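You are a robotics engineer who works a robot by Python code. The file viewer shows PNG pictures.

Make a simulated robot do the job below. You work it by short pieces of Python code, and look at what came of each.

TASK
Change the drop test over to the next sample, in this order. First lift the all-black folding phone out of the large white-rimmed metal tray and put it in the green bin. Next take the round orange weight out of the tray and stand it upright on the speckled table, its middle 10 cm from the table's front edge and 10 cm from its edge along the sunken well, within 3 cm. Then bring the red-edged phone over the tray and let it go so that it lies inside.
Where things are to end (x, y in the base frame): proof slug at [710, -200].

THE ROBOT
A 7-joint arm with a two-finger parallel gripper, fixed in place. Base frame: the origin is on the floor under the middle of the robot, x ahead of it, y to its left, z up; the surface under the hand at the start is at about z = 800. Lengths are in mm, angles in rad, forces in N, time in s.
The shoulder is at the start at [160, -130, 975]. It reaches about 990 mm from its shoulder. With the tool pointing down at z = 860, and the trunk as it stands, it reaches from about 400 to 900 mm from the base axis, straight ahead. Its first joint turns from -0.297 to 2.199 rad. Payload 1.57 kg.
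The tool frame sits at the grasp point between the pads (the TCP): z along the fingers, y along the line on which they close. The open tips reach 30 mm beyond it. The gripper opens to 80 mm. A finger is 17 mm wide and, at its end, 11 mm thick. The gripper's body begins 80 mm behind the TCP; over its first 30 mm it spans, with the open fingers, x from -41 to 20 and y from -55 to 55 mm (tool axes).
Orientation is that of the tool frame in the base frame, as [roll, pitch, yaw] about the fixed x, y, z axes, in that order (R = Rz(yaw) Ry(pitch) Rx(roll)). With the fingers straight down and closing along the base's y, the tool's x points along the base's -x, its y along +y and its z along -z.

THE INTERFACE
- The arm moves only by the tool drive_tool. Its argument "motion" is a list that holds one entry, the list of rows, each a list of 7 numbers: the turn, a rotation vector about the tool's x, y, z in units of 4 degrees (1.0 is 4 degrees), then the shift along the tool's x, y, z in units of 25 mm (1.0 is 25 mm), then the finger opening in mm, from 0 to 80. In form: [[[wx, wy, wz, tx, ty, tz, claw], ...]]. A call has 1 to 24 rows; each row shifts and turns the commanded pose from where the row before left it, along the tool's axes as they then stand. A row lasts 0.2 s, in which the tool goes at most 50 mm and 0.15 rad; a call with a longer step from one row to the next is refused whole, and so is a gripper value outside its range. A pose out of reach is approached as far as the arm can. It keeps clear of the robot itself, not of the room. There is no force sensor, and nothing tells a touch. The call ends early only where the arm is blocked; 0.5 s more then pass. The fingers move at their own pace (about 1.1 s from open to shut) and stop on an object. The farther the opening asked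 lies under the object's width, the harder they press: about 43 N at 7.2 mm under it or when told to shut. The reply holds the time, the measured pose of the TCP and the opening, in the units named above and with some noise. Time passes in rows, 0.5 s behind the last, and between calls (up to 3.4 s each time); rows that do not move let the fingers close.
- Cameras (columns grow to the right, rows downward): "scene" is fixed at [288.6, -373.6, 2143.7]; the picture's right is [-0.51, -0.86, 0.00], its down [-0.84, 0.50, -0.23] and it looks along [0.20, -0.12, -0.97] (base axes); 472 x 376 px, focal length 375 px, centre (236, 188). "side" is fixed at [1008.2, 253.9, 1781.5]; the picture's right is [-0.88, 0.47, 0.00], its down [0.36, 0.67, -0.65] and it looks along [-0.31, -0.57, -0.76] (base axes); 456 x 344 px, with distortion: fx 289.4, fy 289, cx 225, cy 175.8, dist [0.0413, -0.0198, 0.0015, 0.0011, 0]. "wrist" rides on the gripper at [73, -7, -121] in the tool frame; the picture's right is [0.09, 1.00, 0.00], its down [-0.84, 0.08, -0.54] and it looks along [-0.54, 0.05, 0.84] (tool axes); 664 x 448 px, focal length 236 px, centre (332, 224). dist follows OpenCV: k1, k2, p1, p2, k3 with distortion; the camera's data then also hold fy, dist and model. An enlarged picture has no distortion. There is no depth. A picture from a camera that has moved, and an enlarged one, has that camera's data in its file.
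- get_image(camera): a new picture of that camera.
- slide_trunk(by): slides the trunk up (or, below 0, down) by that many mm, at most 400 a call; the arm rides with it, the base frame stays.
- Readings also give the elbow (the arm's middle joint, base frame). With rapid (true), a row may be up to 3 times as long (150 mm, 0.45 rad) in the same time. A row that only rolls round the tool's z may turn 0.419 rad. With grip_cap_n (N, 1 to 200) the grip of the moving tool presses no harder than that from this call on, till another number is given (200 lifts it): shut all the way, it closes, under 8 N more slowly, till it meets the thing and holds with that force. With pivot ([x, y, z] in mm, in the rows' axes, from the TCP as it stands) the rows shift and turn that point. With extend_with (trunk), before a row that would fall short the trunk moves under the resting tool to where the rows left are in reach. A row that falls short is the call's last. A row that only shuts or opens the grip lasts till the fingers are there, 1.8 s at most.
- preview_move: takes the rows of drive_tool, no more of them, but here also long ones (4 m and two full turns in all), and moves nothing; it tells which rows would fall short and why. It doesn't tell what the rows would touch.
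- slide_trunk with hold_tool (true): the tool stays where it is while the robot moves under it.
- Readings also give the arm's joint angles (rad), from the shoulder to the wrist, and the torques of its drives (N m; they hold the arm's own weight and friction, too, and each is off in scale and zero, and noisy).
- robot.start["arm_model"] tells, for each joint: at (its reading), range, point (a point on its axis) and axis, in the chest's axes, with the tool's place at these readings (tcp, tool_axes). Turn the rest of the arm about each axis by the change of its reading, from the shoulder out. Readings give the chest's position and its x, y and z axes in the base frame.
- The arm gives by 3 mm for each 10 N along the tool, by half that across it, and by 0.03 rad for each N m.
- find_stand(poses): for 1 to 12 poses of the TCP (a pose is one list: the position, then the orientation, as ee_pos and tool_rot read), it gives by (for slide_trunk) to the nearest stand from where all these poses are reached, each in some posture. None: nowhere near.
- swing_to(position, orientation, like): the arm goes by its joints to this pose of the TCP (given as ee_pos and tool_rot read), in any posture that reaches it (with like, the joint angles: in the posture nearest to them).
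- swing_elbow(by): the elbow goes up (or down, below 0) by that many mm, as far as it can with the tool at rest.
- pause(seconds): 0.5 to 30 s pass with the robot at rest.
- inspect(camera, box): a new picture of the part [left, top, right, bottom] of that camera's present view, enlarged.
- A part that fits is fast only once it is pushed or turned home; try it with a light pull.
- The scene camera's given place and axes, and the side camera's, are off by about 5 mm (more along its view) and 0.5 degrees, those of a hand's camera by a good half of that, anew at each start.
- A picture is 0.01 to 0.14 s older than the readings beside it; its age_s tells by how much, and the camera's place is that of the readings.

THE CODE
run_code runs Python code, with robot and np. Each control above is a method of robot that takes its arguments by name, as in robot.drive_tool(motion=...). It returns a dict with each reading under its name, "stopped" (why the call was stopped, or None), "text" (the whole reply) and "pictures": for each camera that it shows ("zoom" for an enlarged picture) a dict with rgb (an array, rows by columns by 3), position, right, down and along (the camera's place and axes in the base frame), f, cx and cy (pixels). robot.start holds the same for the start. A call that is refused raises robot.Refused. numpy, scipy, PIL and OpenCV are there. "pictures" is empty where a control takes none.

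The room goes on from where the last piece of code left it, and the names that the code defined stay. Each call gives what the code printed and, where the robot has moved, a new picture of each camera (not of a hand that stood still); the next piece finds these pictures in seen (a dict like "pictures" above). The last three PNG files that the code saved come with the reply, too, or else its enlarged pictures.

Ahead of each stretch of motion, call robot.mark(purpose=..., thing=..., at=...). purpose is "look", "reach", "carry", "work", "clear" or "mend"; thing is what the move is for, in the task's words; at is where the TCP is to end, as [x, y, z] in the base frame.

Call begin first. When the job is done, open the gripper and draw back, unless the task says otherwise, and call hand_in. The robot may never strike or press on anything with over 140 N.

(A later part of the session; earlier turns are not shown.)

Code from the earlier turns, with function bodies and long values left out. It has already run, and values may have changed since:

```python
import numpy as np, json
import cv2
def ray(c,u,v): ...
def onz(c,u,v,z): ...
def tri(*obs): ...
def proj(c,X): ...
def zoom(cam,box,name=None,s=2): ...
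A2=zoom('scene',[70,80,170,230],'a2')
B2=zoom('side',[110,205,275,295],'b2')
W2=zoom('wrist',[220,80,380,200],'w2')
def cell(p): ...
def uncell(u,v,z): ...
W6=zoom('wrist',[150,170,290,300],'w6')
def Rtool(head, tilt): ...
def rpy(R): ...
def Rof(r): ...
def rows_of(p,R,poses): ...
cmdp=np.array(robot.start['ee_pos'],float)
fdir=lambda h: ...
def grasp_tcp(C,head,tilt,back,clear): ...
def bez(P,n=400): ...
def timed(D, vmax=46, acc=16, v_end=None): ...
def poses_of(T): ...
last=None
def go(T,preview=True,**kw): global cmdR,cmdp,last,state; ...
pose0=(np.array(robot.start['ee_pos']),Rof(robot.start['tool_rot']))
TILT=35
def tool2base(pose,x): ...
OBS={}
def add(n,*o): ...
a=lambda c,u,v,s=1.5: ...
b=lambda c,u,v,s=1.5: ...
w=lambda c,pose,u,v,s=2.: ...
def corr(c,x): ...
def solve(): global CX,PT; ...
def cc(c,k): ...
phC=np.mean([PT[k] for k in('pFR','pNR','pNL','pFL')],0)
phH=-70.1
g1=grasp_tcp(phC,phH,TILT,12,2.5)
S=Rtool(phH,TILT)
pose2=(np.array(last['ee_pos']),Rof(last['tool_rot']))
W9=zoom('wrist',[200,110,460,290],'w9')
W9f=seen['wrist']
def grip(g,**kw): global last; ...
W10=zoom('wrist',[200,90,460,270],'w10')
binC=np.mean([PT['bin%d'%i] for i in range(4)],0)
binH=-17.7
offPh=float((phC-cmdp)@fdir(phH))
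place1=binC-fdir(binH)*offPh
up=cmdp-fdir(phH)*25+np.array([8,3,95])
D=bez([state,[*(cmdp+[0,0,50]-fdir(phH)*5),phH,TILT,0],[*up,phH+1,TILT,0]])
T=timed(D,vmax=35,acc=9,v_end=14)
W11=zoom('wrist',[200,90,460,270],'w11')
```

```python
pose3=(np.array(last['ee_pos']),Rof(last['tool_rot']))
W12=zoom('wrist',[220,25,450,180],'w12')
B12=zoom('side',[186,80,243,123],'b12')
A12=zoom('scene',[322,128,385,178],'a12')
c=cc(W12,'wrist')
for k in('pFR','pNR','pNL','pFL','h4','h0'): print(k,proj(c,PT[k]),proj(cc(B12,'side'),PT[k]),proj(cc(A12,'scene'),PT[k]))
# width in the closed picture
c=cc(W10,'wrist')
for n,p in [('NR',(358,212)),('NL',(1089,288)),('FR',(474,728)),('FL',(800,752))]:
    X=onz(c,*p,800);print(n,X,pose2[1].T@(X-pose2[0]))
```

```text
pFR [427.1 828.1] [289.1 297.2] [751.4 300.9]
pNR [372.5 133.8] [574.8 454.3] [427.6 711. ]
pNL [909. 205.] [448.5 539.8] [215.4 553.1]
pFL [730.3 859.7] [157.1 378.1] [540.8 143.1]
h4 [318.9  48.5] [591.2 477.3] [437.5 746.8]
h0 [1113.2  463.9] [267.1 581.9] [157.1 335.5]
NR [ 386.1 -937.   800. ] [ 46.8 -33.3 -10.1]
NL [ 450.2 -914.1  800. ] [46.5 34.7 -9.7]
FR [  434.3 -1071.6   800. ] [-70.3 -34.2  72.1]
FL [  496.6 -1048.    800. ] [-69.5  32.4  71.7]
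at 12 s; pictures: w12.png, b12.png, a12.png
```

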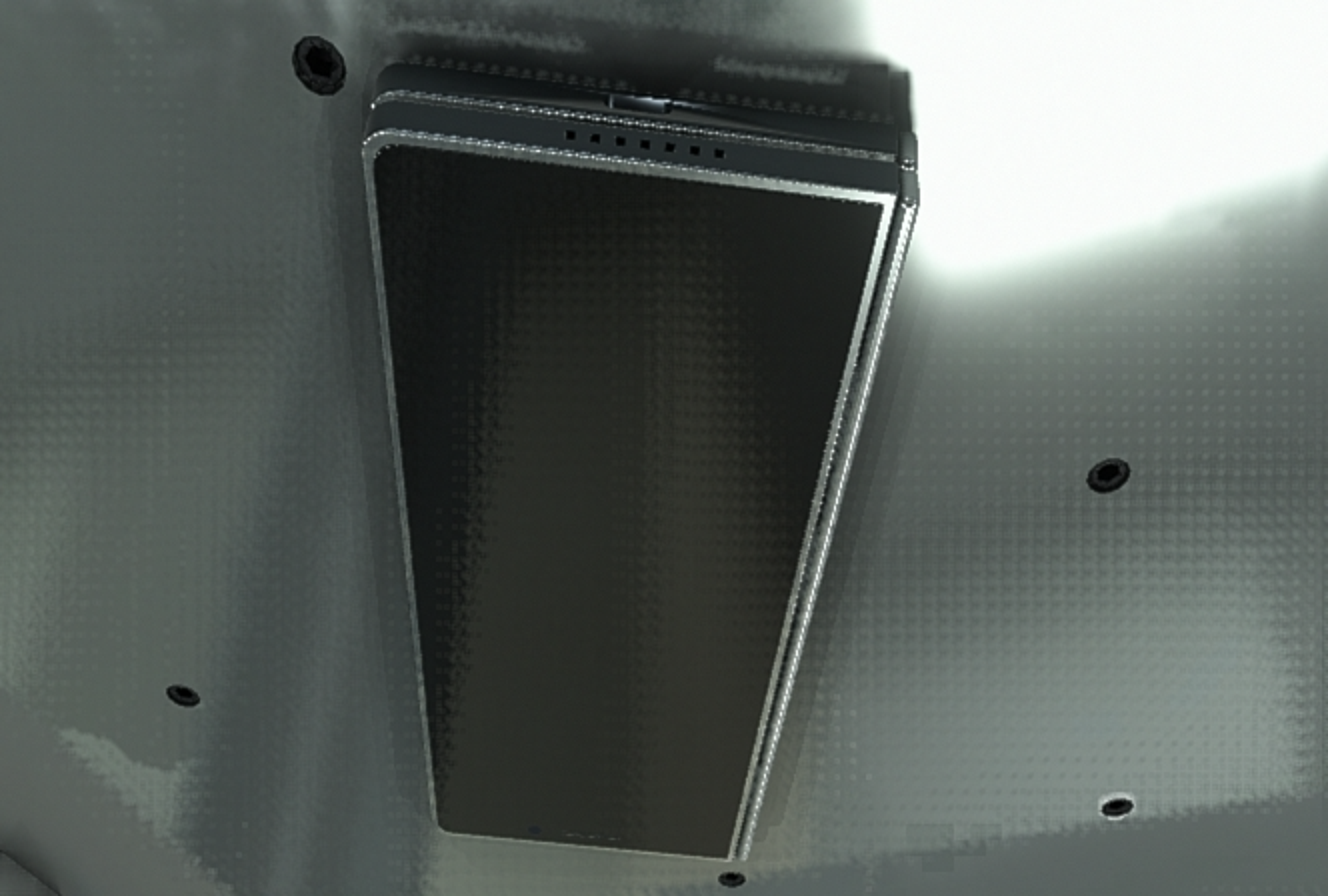

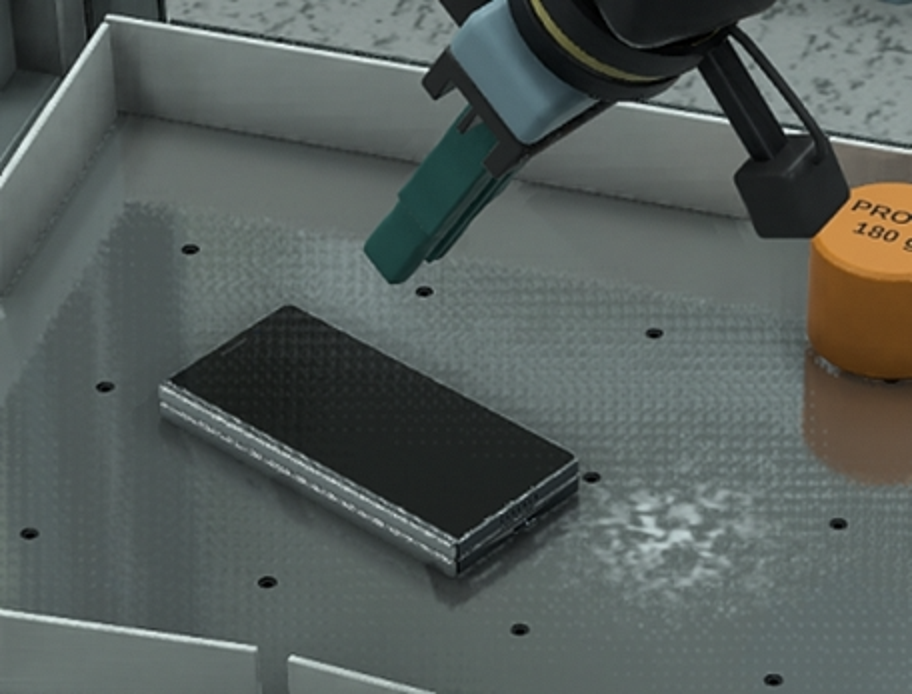

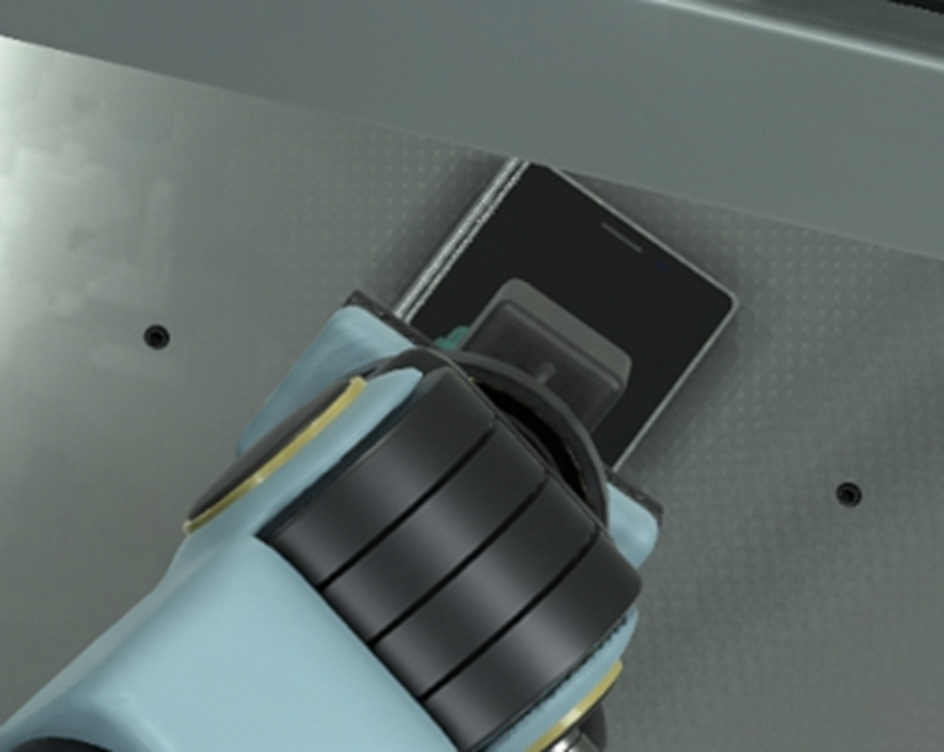

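```python
print(T[:,5])
pose3b=(pose3[0].copy(),pose3[1].copy())
add('h4',w(W12,pose3b,319,65));add('h0',w(W12,pose3b,1108,475));add('h6',w(W12,pose3b,183,695));add('h8',w(W12,pose3b,1116,806));add('h9',w(W12,pose3b,732,879))
add('qFR',w(W12,pose3b,437,832,3),b(B12,289,304,3),a(A12,741,301,3))
add('qNR',w(W12,pose3b,361,127,4),b(B12,580,462,3))
add('qNL',w(W12,pose3b,921,203,4),b(B12,456,548,3))
add('qFL',w(W12,pose3b,748,861,3),b(B12,159,386,3))
solve()
Q=np.array([PT[k] for k in('qNR','qNL','qFR','qFL')]);d=(Q[2]+Q[3]-Q[0]-Q[1])/2
print(Q.mean(0),np.degrees(np.arctan2(d[1],d[0])),np.linalg.norm(d),np.linalg.norm(Q[0]-Q[1]),np.linalg.norm(Q[2]-Q[3]))
print(np.array(W12['position']),tool2base(pose3,[73,-7,-121]),np.array(W11['position']))
```

```text
[0. 0. 0. 0. 0. 0.]
scene [ 0.8 -0.7 -4.5] [0.04, 0.25, -0.19]
side [ 1.6 -0.4  0.1] [0.19, 0.14, -0.06]
wrist [ 0.3 -0.3  0.6] [0.03, 0.14, -0.28]
h0 [ 504.6 -938.1  786.8] [0.6 0.8 0.7]
h1 [ 440.  -874.4  786.9] [0.5 0.7 0.7]
h2 [ 376.5 -810.4  786.9] [0.7 0.9 0.8]
h3 [ 312.2 -748.5  786.8] [0.7 0.9 0.8]
h4 [ 378.5 -938.1  786.8] [0.4 0.8 0.8]
h5 [ 314.7 -874.4  786.8] [0.7 1.  0.8]
h6 [  380.3 -1065.9   786.8] [0.5 1.1 0.8]
h7 [  317.9 -1003.2   786.8] [0.6 1.  0.8]
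h8 [  565.7 -1001.5   786.8] [0.8 1.  0.7]
h9 [  507.8 -1067.1   786.8] [0.7 1.2 0.8]
h10 [  445.1 -1130.9   786.9] [0.7 1.5 0.8]
pFR [  433.7 -1067.6   800.5] [0.8 1.8 1.2]
pNR [ 386.4 -935.2  801. ] [0.5 1.7 1.7]
pNL [ 447.2 -912.6  801.3] [1.  1.6 2. ]
pFL [  495.9 -1046.3   799.6] [1.2 2.7 2.1]
r0 [ 821.4 -160.2  803.8] [1.7 1.6 3.8]
r1 [ 760.5 -188.3  802.8] [1.5 1.7 4.1]
r2 [702.1 -61.1 800.8] [1.4 1.4 4.1]
r3 [760.9 -33.6 804.9] [1.6 1.5 4.1]
bin0 [1115.1 -239.1  895.8] [2.8 2.7 5. ]
bin1 [1072.4 -380.2  893. ] [2.8 3.  5. ]
bin2 [ 874.2 -317.2  898.5] [2.1 2.3 3.9]
bin3 [ 919.2 -176.5  894.6] [2.4 2.4 4.9]
binnotch [ 876.9 -308.2  896.5] [1.8 1.5 2.8]
binfront [ 876.1 -305.3  857. ] [2.6 2.1 4.3]
pl0 [ 801.7 -550.9  615.1] [2.6 2.5 5.6]
pl1 [ 642.2 -391.6  610.7] [1.9 2.  5.6]
pl2 [ 641.3 -712.3  611.7] [2.1 2.6 4.2]
corner [ 570.1 -206.9  795.2] [1.7 1.8 4.2]
wg [ 242.9 -950.1  832.3] [1.2 1.8 2.1]
wP [ 246.3 -979.   832.3] [1.2 1.9 2.2]
qFR [  435.3 -1065.2   800.4] [0.7 1.5 1.4]
qNR [ 384.7 -935.8  797.3] [0.6 1.7 2.2]
qNL [ 447.6 -909.9  801.2] [1.1 1.6 2.6]
qFL [  497.7 -1040.6   800.8] [0.9 1.7 1.4]
[ 441.3 -987.9  799.9] -68.8409708444271 139.47624841938165 68.19552684591729 67.10737323235931
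[ 379.2 -822.4  972.8] [ 380.3 -821.2  973.5] [ 378.7 -821.3  972.8]
at 12 s; pictures: none, as the robot has not moved
```

```python
phC=Q.mean(0);phC[2]=786.6;phH=-68.9;TILT=38.5
g1=grasp_tcp(phC,phH,TILT,0,2.0);S=Rtool(phH,TILT);print(g1,np.linalg.norm(g1-S[:,2]*225-[161,-131,975]))
s0=state.copy();s0[5]=80
D=bez([s0,[*(g1-S[:,2]*30+[0,0,25]),phH,TILT,80],[*g1,phH,TILT,80]])
T=timed(D,vmax=14,acc=7,v_end=4);print(len(T),T[:,2])
robot.mark(purpose='mend',thing='all-black folding phone',at=g1.tolist())
go(T,grip_cap_n=200)
pose4=(np.array(last['ee_pos']),Rof(last['tool_rot']))
W13=zoom('wrist',[220,100,450,255],'w13')
B13=zoom('side',[186,80,243,123],'b13')
```

```text
[ 435.9 -973.9  817.4] 747.0350301783444
10 [910.  899.9 886.8 873.6 860.4 847.3 834.6 825.1 819.4 817.4]
t: 14.2
ee_pos: [435.3, -973.4, 819.3]
tool_rot: [3.139, 0.672, 1.935]
grip_width: 79.4
joint angles: [1.19, 1.26, -0.262, 0.625, 0.415, 0.616, -0.239]
joint torques: [-0.97, -31.39, -0.35, -10.3, 0.06, -0.49, -0.2]
elbow: [299.0, -500.8, 1062.9]
joints allow a turn about the tool's z of: [3.491, -3.142]
trunk travel left (down, up): [-550.0, 240.0]
chest position: [160.2, -1.2, 975.0]
chest axes: [[1.0, 0.0, -0.0003], [0.0, 1.0, 0.0007], [0.0003, -0.0007, 1.0]]
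stopped None pos err [-0.6  0.5  1.9] rot err deg [-0.  -0.   0.2]
at 14 s; pictures: scene, wrist, side, w13.png, b13.png
```

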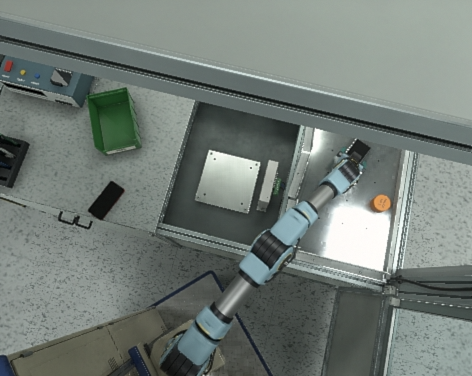

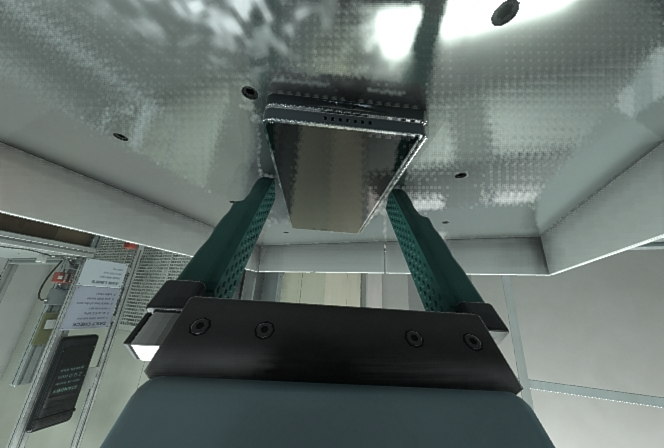

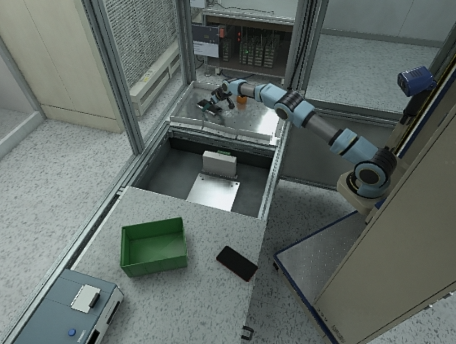

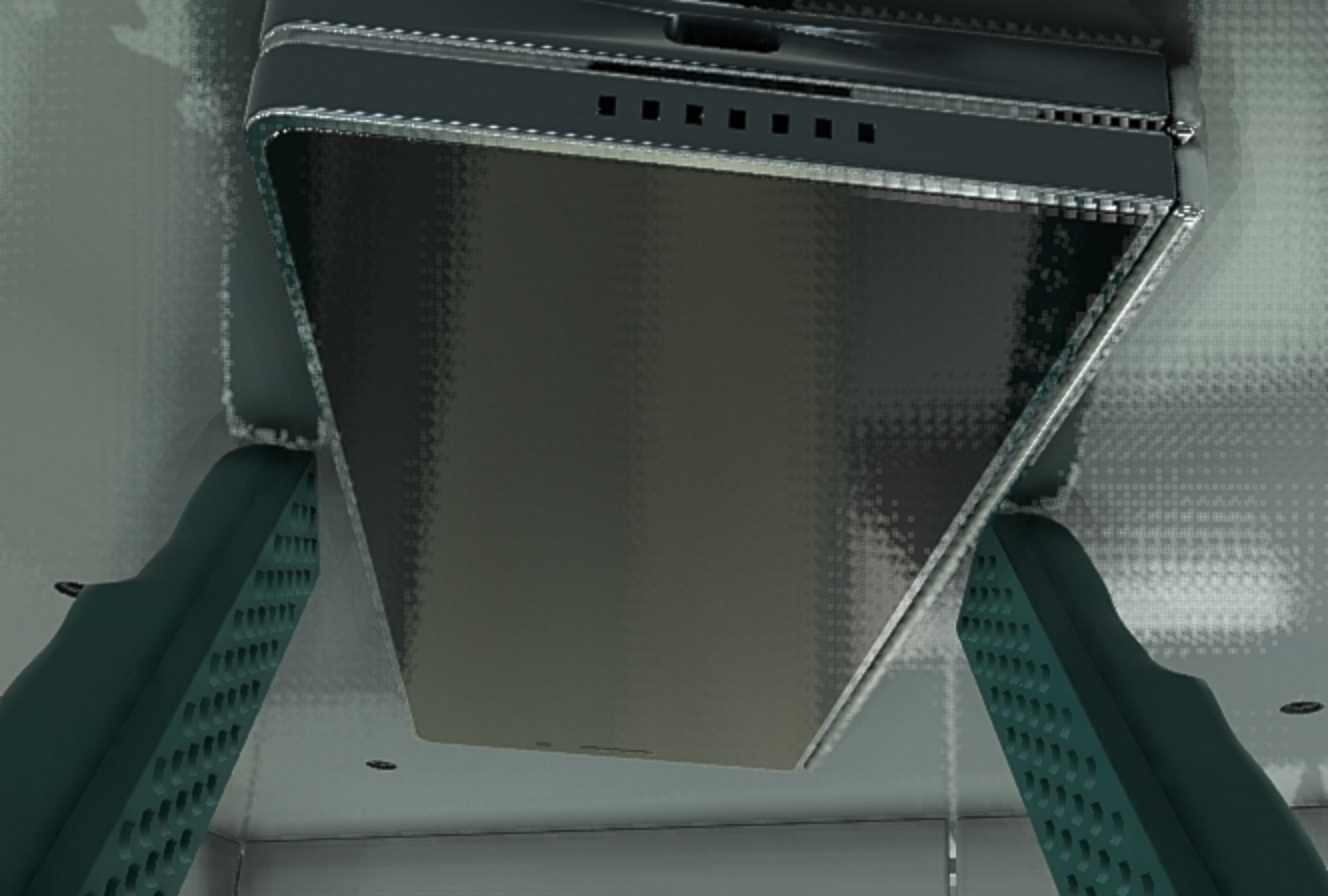

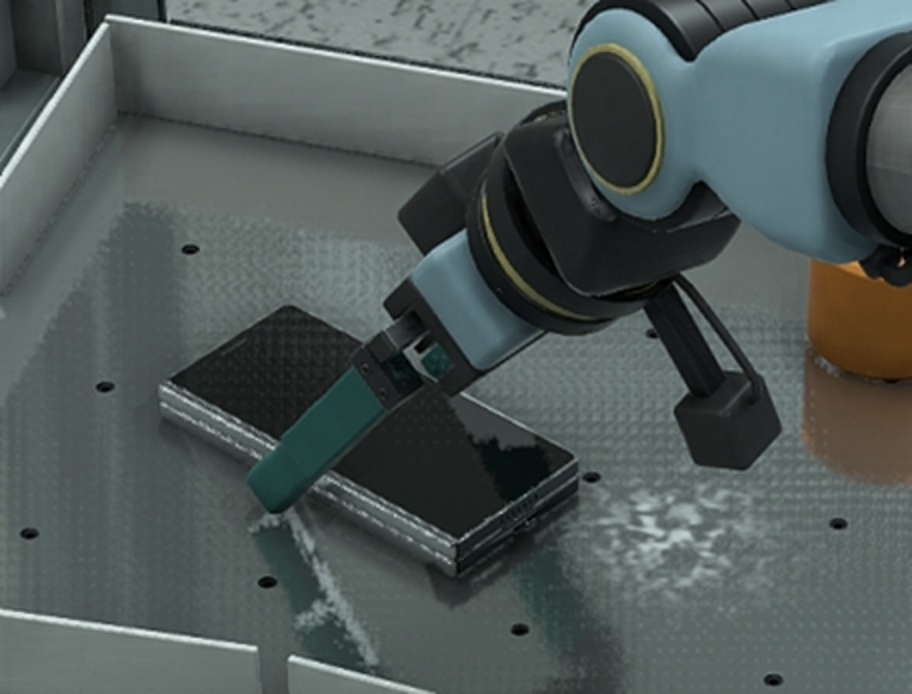

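```python
T=np.array([state+[0,0,-2.5,0,0,0]]*3);T[1:,5]=0
go(T)
pose5=(np.array(last['ee_pos']),Rof(last['tool_rot']))
W14=zoom('wrist',[220,100,450,255],'w14')
```

```text
t: 15.4
ee_pos: [437.3, -974.2, 818.1]
tool_rot: [3.139, 0.676, 1.938]
grip_width: 67.6
joint angles: [1.187, 1.257, -0.26, 0.634, 0.417, 0.606, -0.241]
joint torques: [-0.42, -26.26, -0.41, -7.81, -0.26, -0.34, -0.24]
elbow: [298.1, -500.5, 1062.9]
joints allow a turn about the tool's z of: [3.491, -3.142]
trunk travel left (down, up): [-550.0, 240.0]
chest position: [160.2, -1.0, 975.0]
chest axes: [[1.0, 0.0, -0.0003], [0.0, 1.0, 0.0005], [0.0003, -0.0005, 1.0]]
stopped None pos err [ 1.4 -0.3  3.2] rot err deg [-0.1 -0.2  0. ]
at 15 s; pictures: scene, wrist, side, w14.png
```

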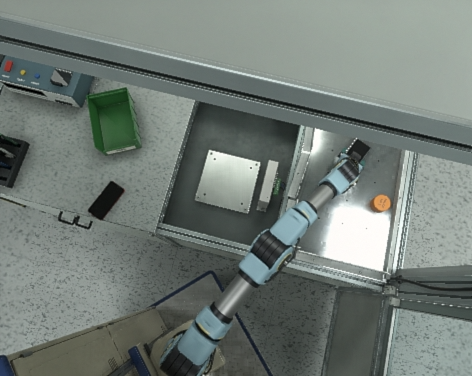

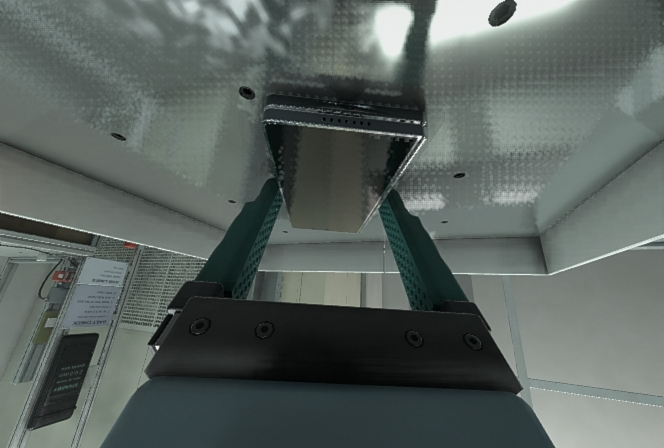

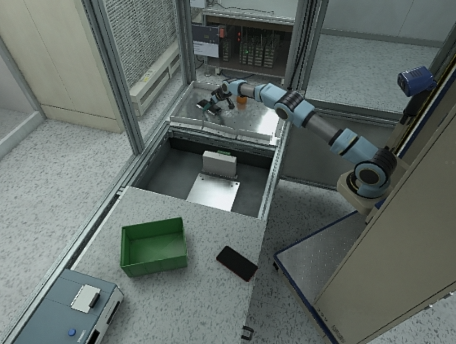

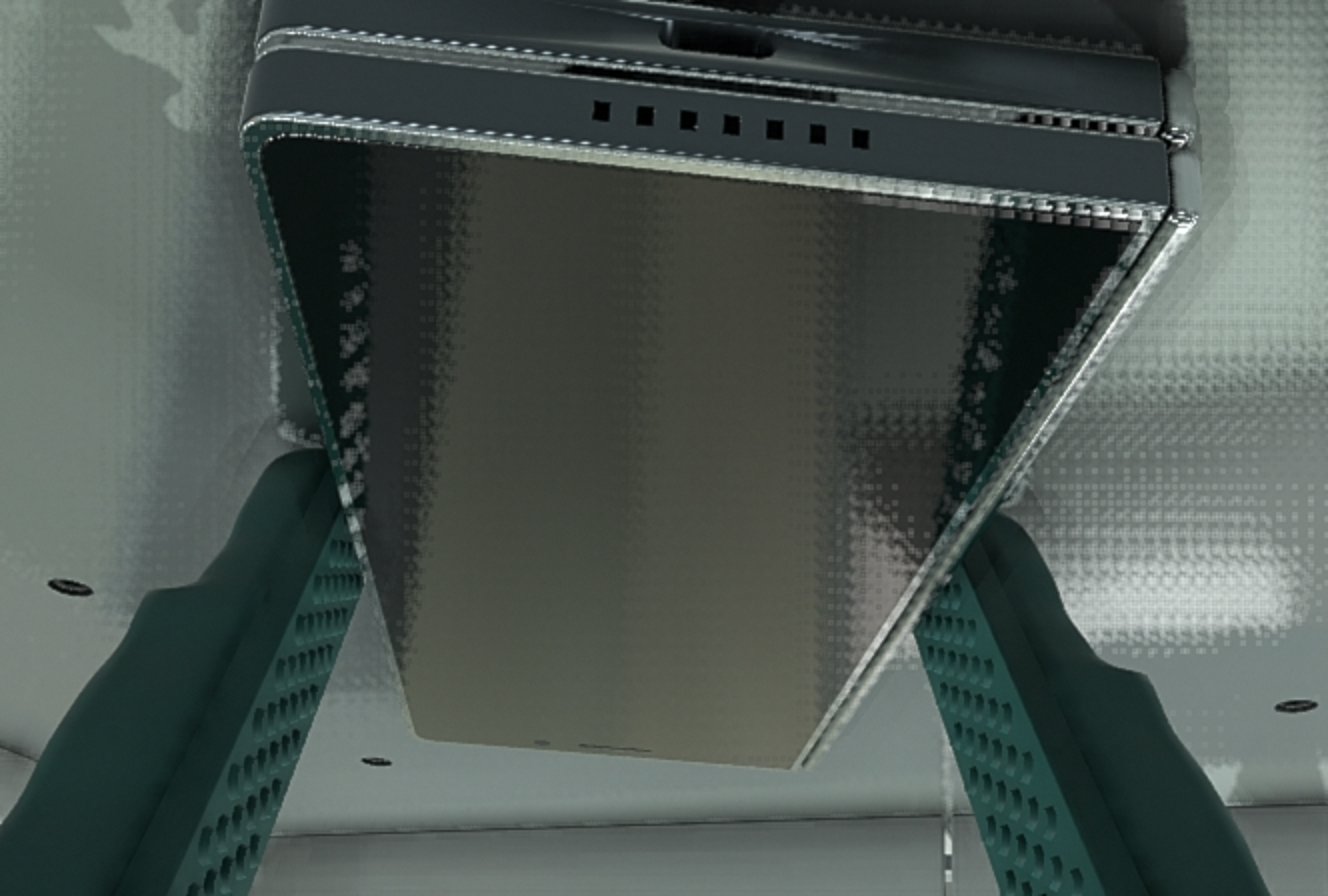

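```python
robot.mark(purpose='carry',thing='all-black folding phone',at=place1.tolist())
D=bez([state,state+[0,0,28,0,0,0]])
T=timed(D,vmax=8,acc=2.5,v_end=4);print(len(T))
go(T)
W15=zoom('wrist',[220,70,450,255],'w15')
B15=zoom('side',[186,80,243,123],'b15')
```

```text
7
t: 17.2
ee_pos: [436.3, -972.9, 844.1]
tool_rot: [3.14, 0.674, 1.938]
grip_width: 67.6
joint angles: [1.189, 1.229, -0.267, 0.621, 0.407, 0.648, -0.23]
joint torques: [-1.3, -33.93, -0.18, -11.77, 0.06, -1.1, -0.12]
elbow: [299.5, -497.6, 1074.5]
joints allow a turn about the tool's z of: [3.316, -3.142]
trunk travel left (down, up): [-550.0, 240.0]
chest position: [160.3, -1.3, 974.9]
chest axes: [[1.0, 0.0, -0.0004], [0.0, 1.0, 0.0009], [0.0004, -0.0009, 1.0]]
stopped None pos err [0.4 1.  1.2] rot err deg [-0.1 -0.1  0. ]
at 17 s; pictures: scene, wrist, side, w15.png, b15.png
```

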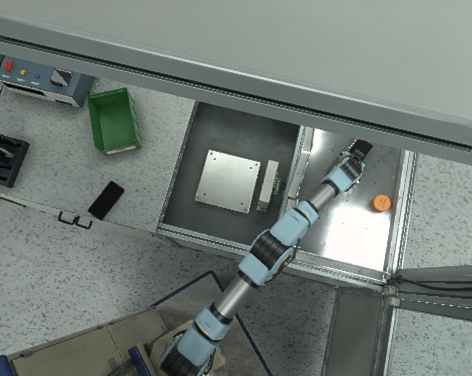

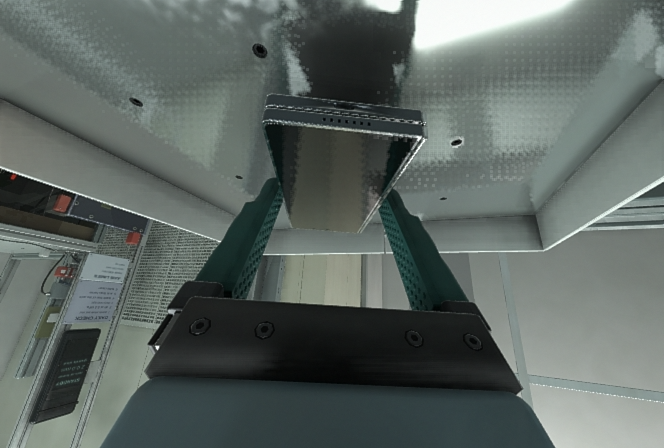

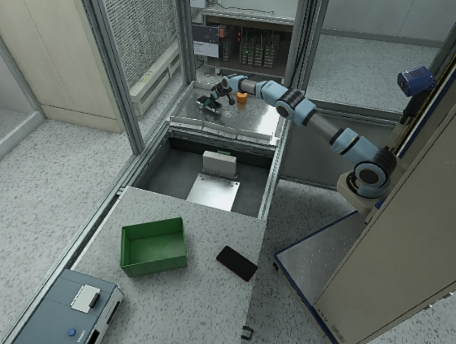

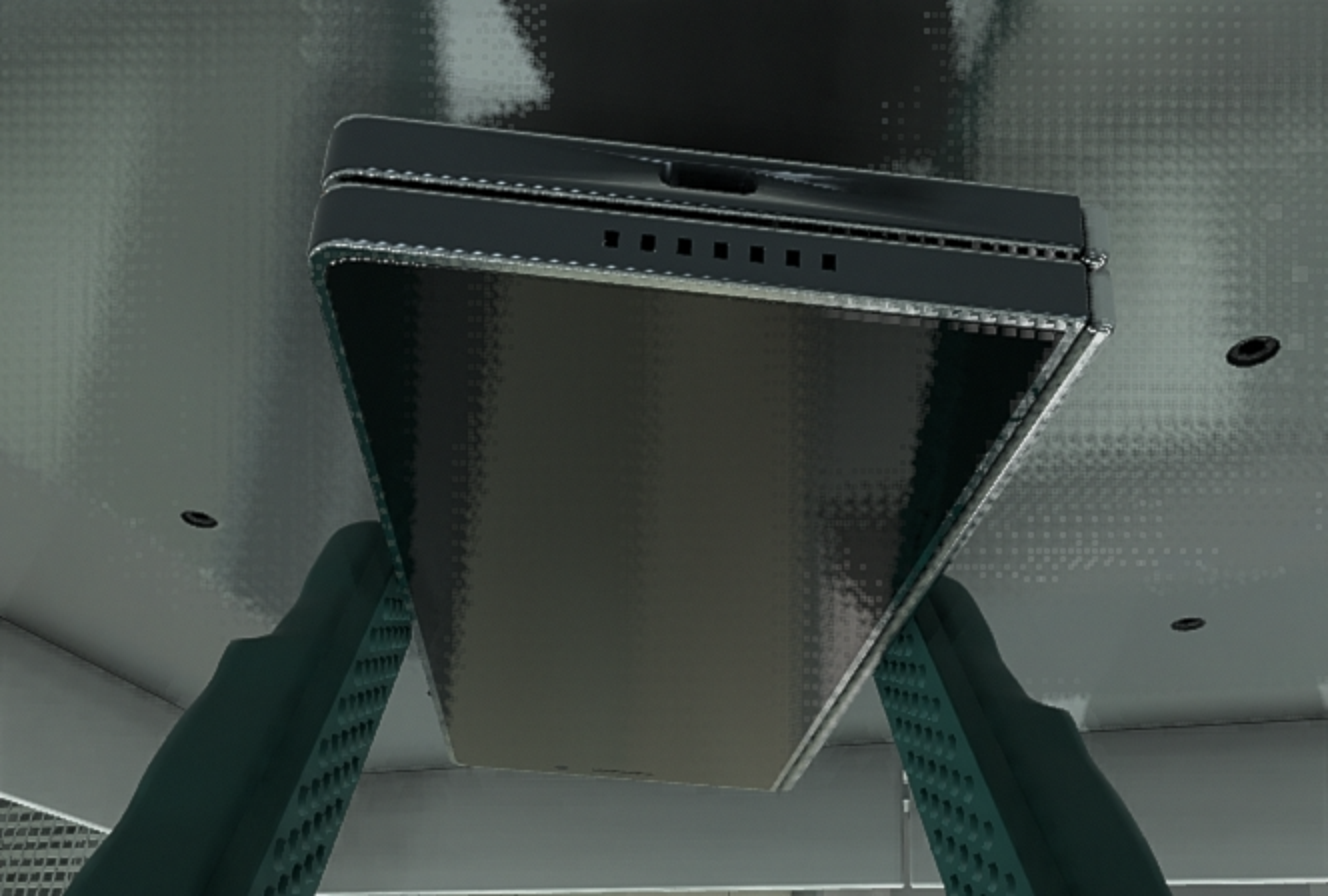

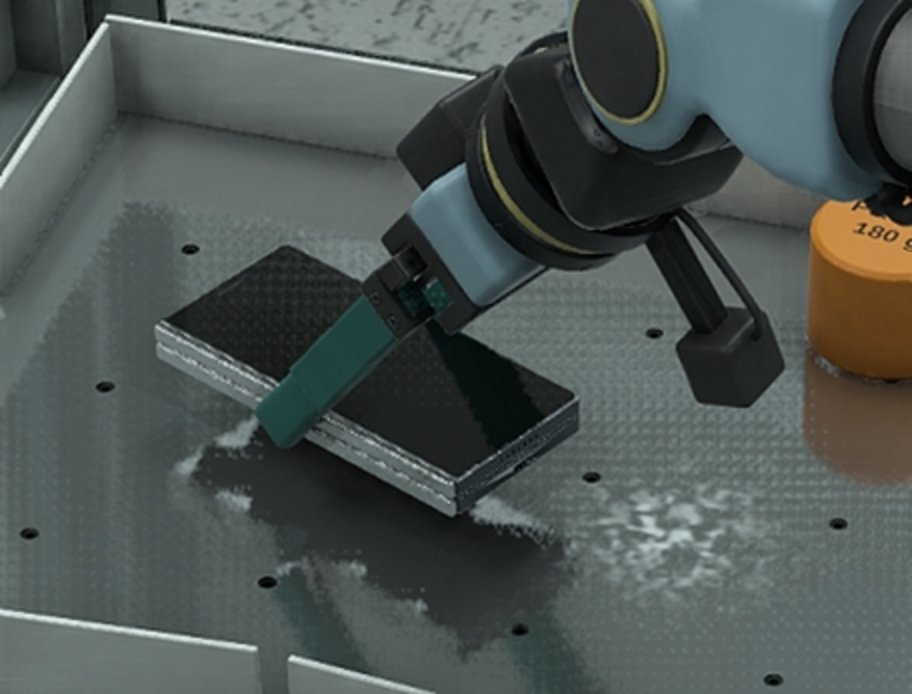

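```python
offPh=float((phC-pose5[0])@fdir(phH));print(offPh)
place1=binC-fdir(binH)*offPh;place1[2]=799+32
robot.mark(purpose='carry',thing='all-black folding phone',at=place1.tolist())
ab=place1+[-6,2,135]
D=bez([state,[445,-945,965,phH+2,TILT,0],[610,-800,985,-55,TILT,0],[880,-490,1000,-27,TILT,0],[*ab,binH,TILT,0]])
T=timed(D,vmax=47,acc=12,v_end=12);print(len(T));print(T[:8])
Wref=seen['wrist']['rgb'].copy()
go(T)
pose6=(np.array(last['ee_pos']),Rof(last['tool_rot']))
W16=zoom('wrist',[130,0,550,283],'w16')
B16=zoom('side',[100,190,215,285],'b16')
A16=zoom('scene',[60,75,175,175],'a16')
```

```text
14.20289015655875
24
[[ 436.6 -972.3  849.2  -68.8   38.5    0. ]
 [ 440.1 -966.3  866.   -68.3   38.5    0. ]
 [ 451.1 -952.3  890.   -67.3   38.5    0. ]
 [ 473.3 -927.6  914.7  -65.3   38.5    0. ]
 [ 502.2 -896.7  933.7  -62.7   38.5    0. ]
 [ 532.5 -864.2  947.1  -60.    38.5    0. ]
 [ 563.4 -831.   956.9  -57.3   38.5    0. ]
 [ 594.2 -797.2  964.4  -54.5   38.5    0. ]]
t: 23.0
ee_pos: [974.9, -271.8, 966.6]
tool_rot: [-3.138, 0.67, 2.836]
grip_width: 67.6
joint angles: [0.017, 0.887, -0.283, 0.976, 0.173, 0.639, 0.08]
joint torques: [-1.26, -29.8, -0.53, -11.64, -0.11, -1.14, -0.14]
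elbow: [495.1, -145.1, 1198.8]
joints allow a turn about the tool's z of: [3.316, -3.665]
trunk travel left (down, up): [-550.0, 240.0]
chest position: [161.7, -0.6, 973.2]
chest axes: [[1.0, 0.0001, -0.0008], [-0.0001, 1.0, 0.0], [0.0008, 0.0, 1.0]]
stopped None pos err [-0.7  0.   0.6] rot err deg [ 0.1  0.1 -0.1]
at 23 s; pictures: scene, wrist, side, w16.png, b16.png, a16.png
```

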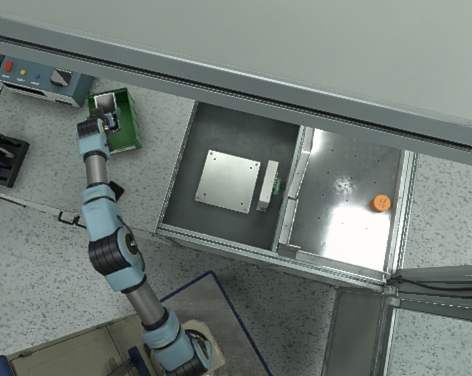

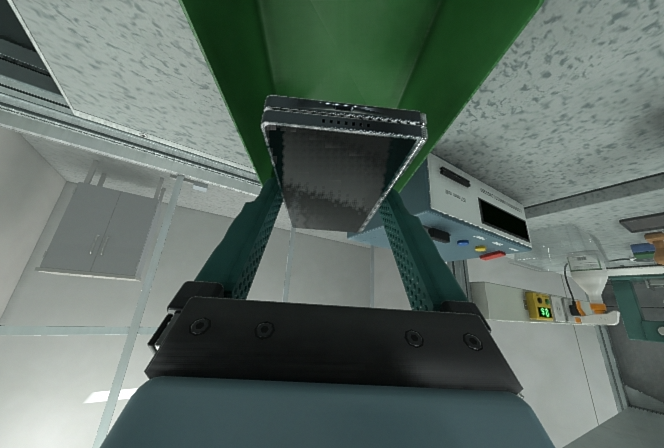

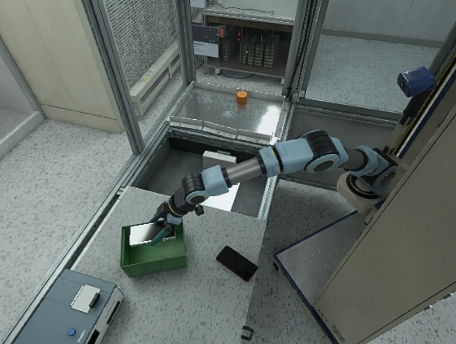

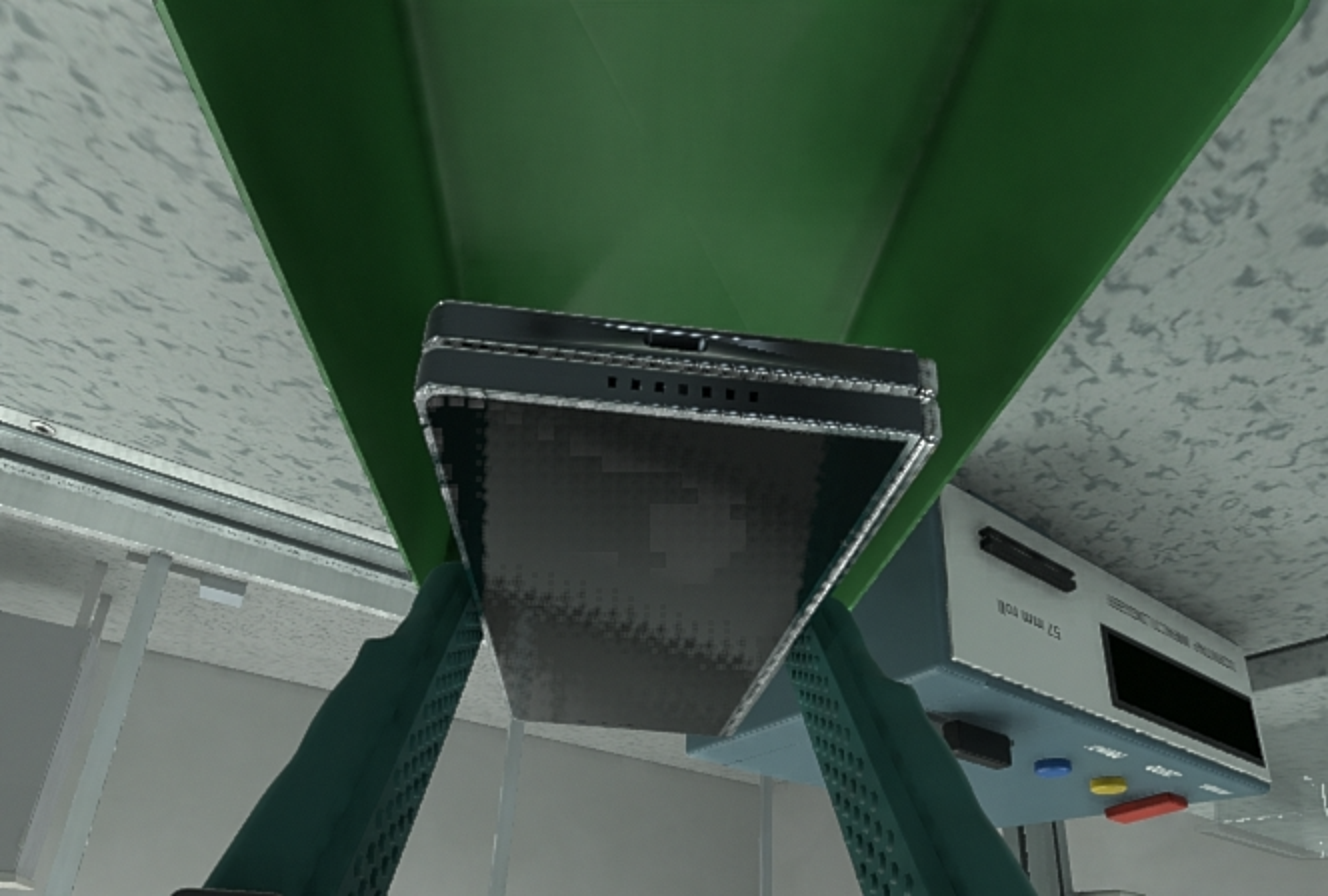

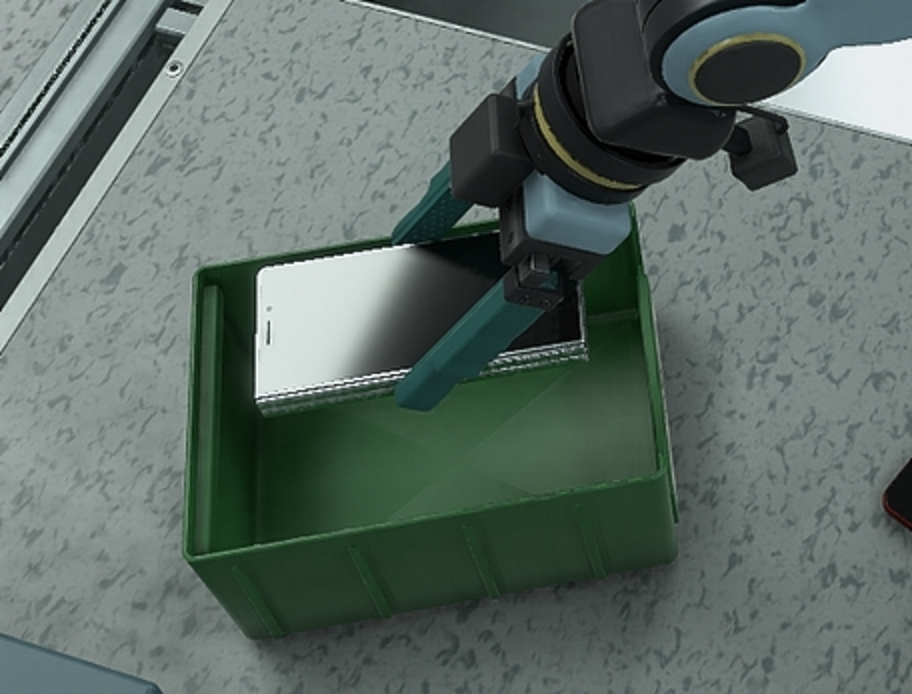

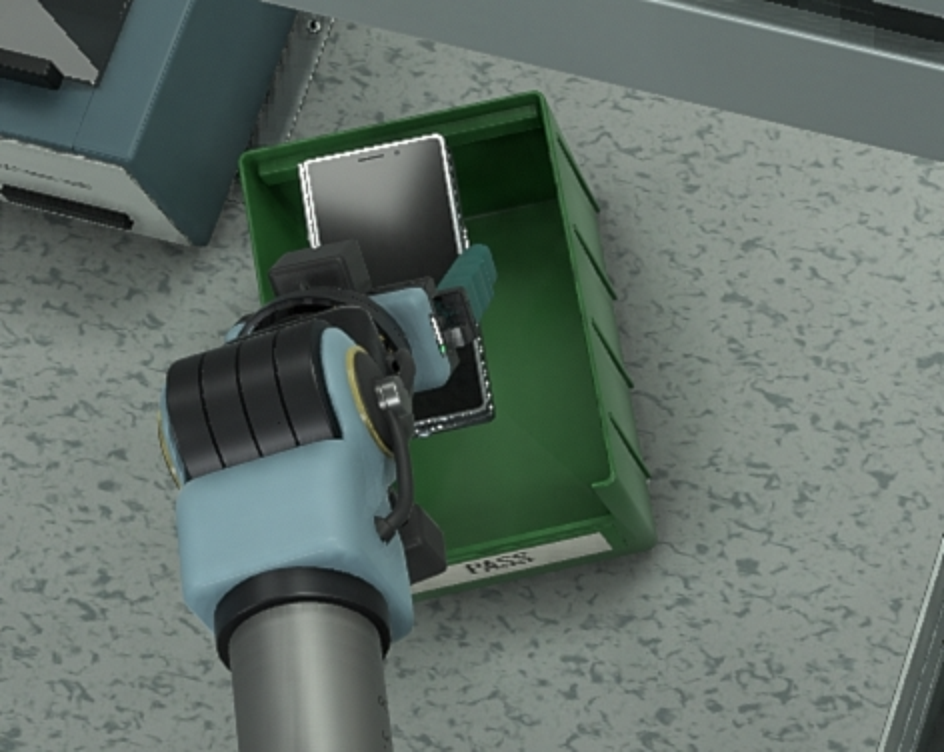

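```python
c=cc(W16,'wrist');fb=fdir(binH);yb=fdir(binH+90)
inb=lambda X:np.array([(X-binC)@fb,(X-binC)@yb,X[2]])
for p in [(155,0),(285,300),(415,585),(1308,12),(1060,345),(850,608)]: print('rim',inb(onz(c,*p,896)))
for p in [(412,0),(460,295),(965,50),(845,335)]: print('floor',inb(onz(c,*p,799)))
W17=zoom('wrist',[0,0,270,182]);W18=zoom('wrist',[430,0,664,158])
def rect(c,z,x0,x1,y0,y1,res=.5):
    xs=np.arange(x0,x1,res);ys=np.arange(y0,y1,res);X,Y=np.meshgrid(xs,ys)
    q=np.stack([X,Y,np.full_like(X,z)],-1)-c['position'];d=q@c['along']
    u=c['cx']+c['f']*(q@c['right'])/d;v=c['cy']+c['f']*(q@c['down'])/d
    g=cv2.cvtColor(c['rgb'],cv2.COLOR_RGB2GRAY).astype(np.float32)
    ok=(u>2)&(v>2)&(u<g.shape[1]-3)&(v<g.shape[0]-3)&(d>0)
    im=cv2.remap(g,u.astype(np.float32),v.astype(np.float32),cv2.INTER_LINEAR)
    return cv2.GaussianBlur(im,(0,0),1.6)-cv2.GaussianBlur(im,(0,0),10),ok.all()
views=[('scene',A2,None),('scene',A16,None),('side',B2,None),('side',B16,None),('wrist',W17,pose6),('wrist',W18,pose6),('wrist',W2,pose0),('wrist',W6,pose0)]
def addspeck(name,x,y,ref,views,z=796,h=18,m=12,thr=.6):
    k0,c0,p0=ref;t,ok=rect(cc(c0,k0),z,x-h,x+h,y-h,y+h)
    if not ok: return
    o=[(k0,c0,p0,*proj(cc(c0,k0),[x,y,z]),1.5)];info=[]
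    for k,c,p in views:
        if c is c0 or (k==k0 and k!='wrist') or any(q[0]==k and k!='wrist' for q in o): continue
        s,ok=rect(cc(c,k),z,x-h-m,x+h+m,y-h-m,y+h+m)
        if not ok: continue
        M=cv2.matchTemplate(s,t,cv2.TM_CCOEFF_NORMED);j,i=np.unravel_index(M.argmax(),M.shape)
        if M.max()>thr:
            X=[x+i*.5-m,y+j*.5-m,z];o.append((k,c,p,*proj(cc(c,k),X),2. if k=='wrist' else 1.5));info.append((k,round(float(M.max()),2),i*.5-m,j*.5-m))
    if len(o)>=3: OBS[name]=o;print(name,x,y,info)
n=0
for x,y in [(930,-410),(980,-430),(930,-460),(880,-400),(1000,-470),(1020,-130),(1060,-140),(980,-120),(1040,-90),(820,-230),(850,-110),(830,-70),(740,-220),(720,-160),(790,-260),(880,-150),(700,-120),(820,-300)]:
    addspeck('t%d'%n,x,y,('side',B2,None),views);n+=1
solve()
```

```text
rim [-83.3 -76.2 896. ]
rim [-34.5 -76.5 896. ]
rim [ 83.3 -74.9 896. ]
rim [-98.9  74.2 896. ]
rim [-44.8  75.7 896. ]
rim [ 70.3  74.2 896. ]
floor [-33.6 -67.4 799. ]
floor [ 51.1 -68.3 799. ]
floor [-38.6  67.5 799. ]
floor [ 49.4  67.9 799. ]
t1 980 -430 [('wrist', 0.89, np.float64(-8.0), np.float64(11.5)), ('wrist', 0.9, np.float64(12.0), np.float64(12.0))]
t4 1000 -470 [('scene', 0.95, np.float64(-0.5), np.float64(1.5)), ('wrist', 0.96, np.float64(1.5), np.float64(-2.0)), ('wrist', 0.96, np.float64(-1.0), np.float64(-1.0))]
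t5 1020 -130 [('scene', 0.93, np.float64(-0.5), np.float64(0.5)), ('wrist', 0.95, np.float64(-0.5), np.float64(-0.5))]
t6 1060 -140 [('scene', 0.96, np.float64(-1.0), np.float64(0.5)), ('wrist', 0.97, np.float64(-1.0), np.float64(-1.0))]
t7 980 -120 [('scene', 0.96, np.float64(-0.5), np.float64(0.5)), ('wrist', 0.97, np.float64(-0.5), np.float64(-0.5))]
t9 820 -230 [('scene', 0.95, np.float64(0.0), np.float64(1.0)), ('wrist', 0.95, np.float64(-0.5), np.float64(0.0))]
t10 850 -110 [('scene', 0.93, np.float64(-0.5), np.float64(0.5)), ('wrist', 0.95, np.float64(-0.5), np.float64(0.0))]
t11 830 -70 [('scene', 0.97, np.float64(-0.5), np.float64(0.5)), ('wrist', 0.99, np.float64(-0.5), np.float64(0.0))]
t12 740 -220 [('scene', 0.97, np.float64(0.0), np.float64(1.0)), ('wrist', 0.98, np.float64(-0.5), np.float64(0.0))]
t13 720 -160 [('scene', 0.76, np.float64(0.0), np.float64(0.5)), ('wrist', 0.7, np.float64(-0.5), np.float64(0.0))]
t16 700 -120 [('scene', 0.93, np.float64(0.0), np.float64(0.5)), ('wrist', 0.88, np.float64(-0.5), np.float64(0.0))]
  out t1 side [ 1.3 12.1]
  out t1 wrist [-17.8 -48.4]
scene [ 1.  -0.5 -3.7] [0.06, 0.25, -0.18]
side [2.1 0.3 2.5] [0.24, 0.13, -0.08]
wrist [ 0.3 -0.2  0.8] [0.04, 0.14, -0.31]
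h0 [ 504.5 -938.1  786.9] [0.6 0.8 0.7]
h1 [ 439.9 -874.5  787. ] [0.5 0.7 0.7]
h2 [ 376.5 -810.5  786.9] [0.7 0.9 0.8]
h3 [ 312.3 -748.7  786.9] [0.7 0.9 0.8]
h4 [ 378.5 -938.1  786.8] [0.4 0.8 0.8]
h5 [ 314.8 -874.5  786.9] [0.7 1.  0.8]
h6 [  380.3 -1065.8   786.9] [0.5 1.1 0.8]
h7 [  317.9 -1003.2   786.9] [0.5 1.  0.7]
h8 [  565.4 -1001.4   786.8] [0.7 1.  0.7]
h9 [  507.7 -1067.    786.9] [0.7 1.2 0.7]
h10 [  445.  -1130.7   787. ] [0.6 1.5 0.8]
pFR [  433.7 -1067.6   800.5] [0.7 1.7 1.2]
pNR [ 386.4 -935.3  801.1] [0.5 1.7 1.7]
pNL [ 447.1 -912.6  801.3] [1.  1.6 2. ]
pFL [  495.8 -1046.1   799.7] [1.2 2.7 2.1]
r0 [ 820.9 -160.4  804.4] [1.6 1.5 3.7]
r1 [ 760.2 -188.6  803.2] [1.5 1.7 4. ]
r2 [701.8 -61.5 801.5] [1.4 1.3 3.9]
r3 [760.5 -34.1 805.7] [1.5 1.4 3.8]
bin0 [1114.1 -239.4  896.1] [2.5 2.4 4.7]
bin1 [1071.5 -380.4  893. ] [2.6 2.8 4.7]
bin2 [ 873.9 -317.3  898.5] [2.1 2.3 3.8]
bin3 [ 918.5 -176.9  894.9] [2.5 2.3 4.7]
binnotch [ 877.2 -308.7  895.7] [1.6 1.3 2.4]
binfront [ 876.5 -305.8  856.2] [2.4 1.9 4. ]
pl0 [ 801.8 -551.4  614.8] [2.4 2.4 5.1]
pl1 [ 642.2 -392.   610.7] [1.8 1.9 5.2]
pl2 [ 641.3 -712.6  611.9] [1.9 2.6 3.8]
corner [ 570.1 -207.3  795.5] [1.6 1.8 4.1]
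wg [ 243.  -950.1  832.4] [1.2 1.7 2. ]
wP [ 246.4 -979.   832.4] [1.1 1.9 2.2]
qFR [  435.2 -1065.2   800.4] [0.7 1.5 1.4]
qNR [ 384.7 -935.9  797.3] [0.6 1.7 2.2]
qNL [ 447.6 -909.9  801.3] [1.2 1.6 2.6]
qFL [  497.6 -1040.5   800.8] [0.9 1.7 1.4]
t1 [ 981.1 -428.7  783.4] [2.1 3.6 5.7]
t4 [ 998.8 -469.1  798.3] [1.3 1.4 2. ]
t5 [1018.9 -130.4  796.9] [1.5 1.  2.2]
t6 [1058.7 -140.6  796.4] [1.7 1.1 2.2]
t7 [ 978.9 -120.4  796.9] [1.5 1.  2.2]
t9 [ 819.4 -229.9  797.2] [1.1 1.  2.1]
t10 [ 849.2 -110.3  796.8] [1.2 0.9 2.2]
t11 [829.3 -70.3 796.8] [1.2 0.9 2.2]
t12 [ 739.5 -219.9  797.3] [0.9 1.  2.2]
t13 [ 719.6 -160.2  796.9] [0.9 0.9 2.3]
t16 [ 699.6 -120.3  796.9] [0.9 0.9 2.3]
at 23 s; pictures: 070_zoom.png, 071_zoom.png
```

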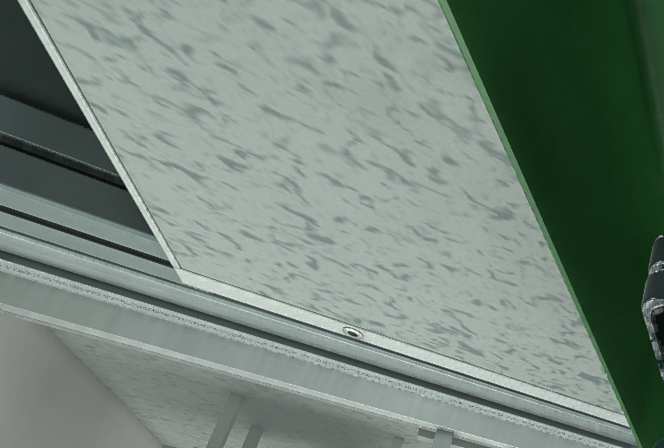

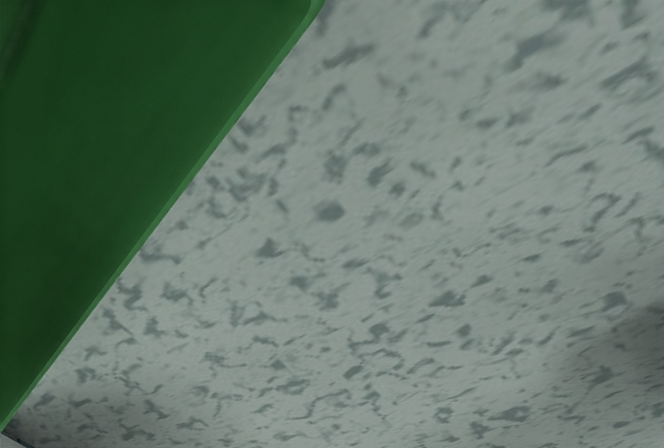

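```python
del OBS['t1']
place1=binC-fdir(binH)*offPh-yb*0.5;place1[2]=832
D=bez([state,[*(place1+[0,0,70]),binH,TILT,0],[*place1,binH,TILT,0]])
T=timed(D,vmax=28,acc=10,v_end=4);print(len(T),T[:,2])
go(T)
W19=zoom('wrist',[130,0,550,283],'w19')
B19=zoom('side',[100,190,215,285],'b19')
```

```text
10 [961.1 947.1 923.9 899.6 879.1 862.3 849.1 839.7 834.  832. ]
t: 25.3
ee_pos: [979.4, -274.8, 833.8]
tool_rot: [-3.14, 0.674, 2.836]
grip_width: 67.6
joint angles: [0.03, 1.033, -0.246, 1.065, 0.183, 0.398, 0.079]
joint torques: [-2.08, -30.44, -1.46, -10.2, -0.12, -0.83, -0.19]
elbow: [526.1, -150.9, 1150.0]
joints allow a turn about the tool's z of: [3.491, -3.84]
trunk travel left (down, up): [-550.0, 240.0]
chest position: [161.7, -0.6, 973.3]
chest axes: [[1.0, 0.0, -0.0008], [0.0, 1.0, 0.0], [0.0008, 0.0, 1.0]]
stopped None pos err [-2.  -0.5  1.8] rot err deg [-0.  -0.1 -0.1]
at 25 s; pictures: scene, wrist, side, w19.png, b19.png
```

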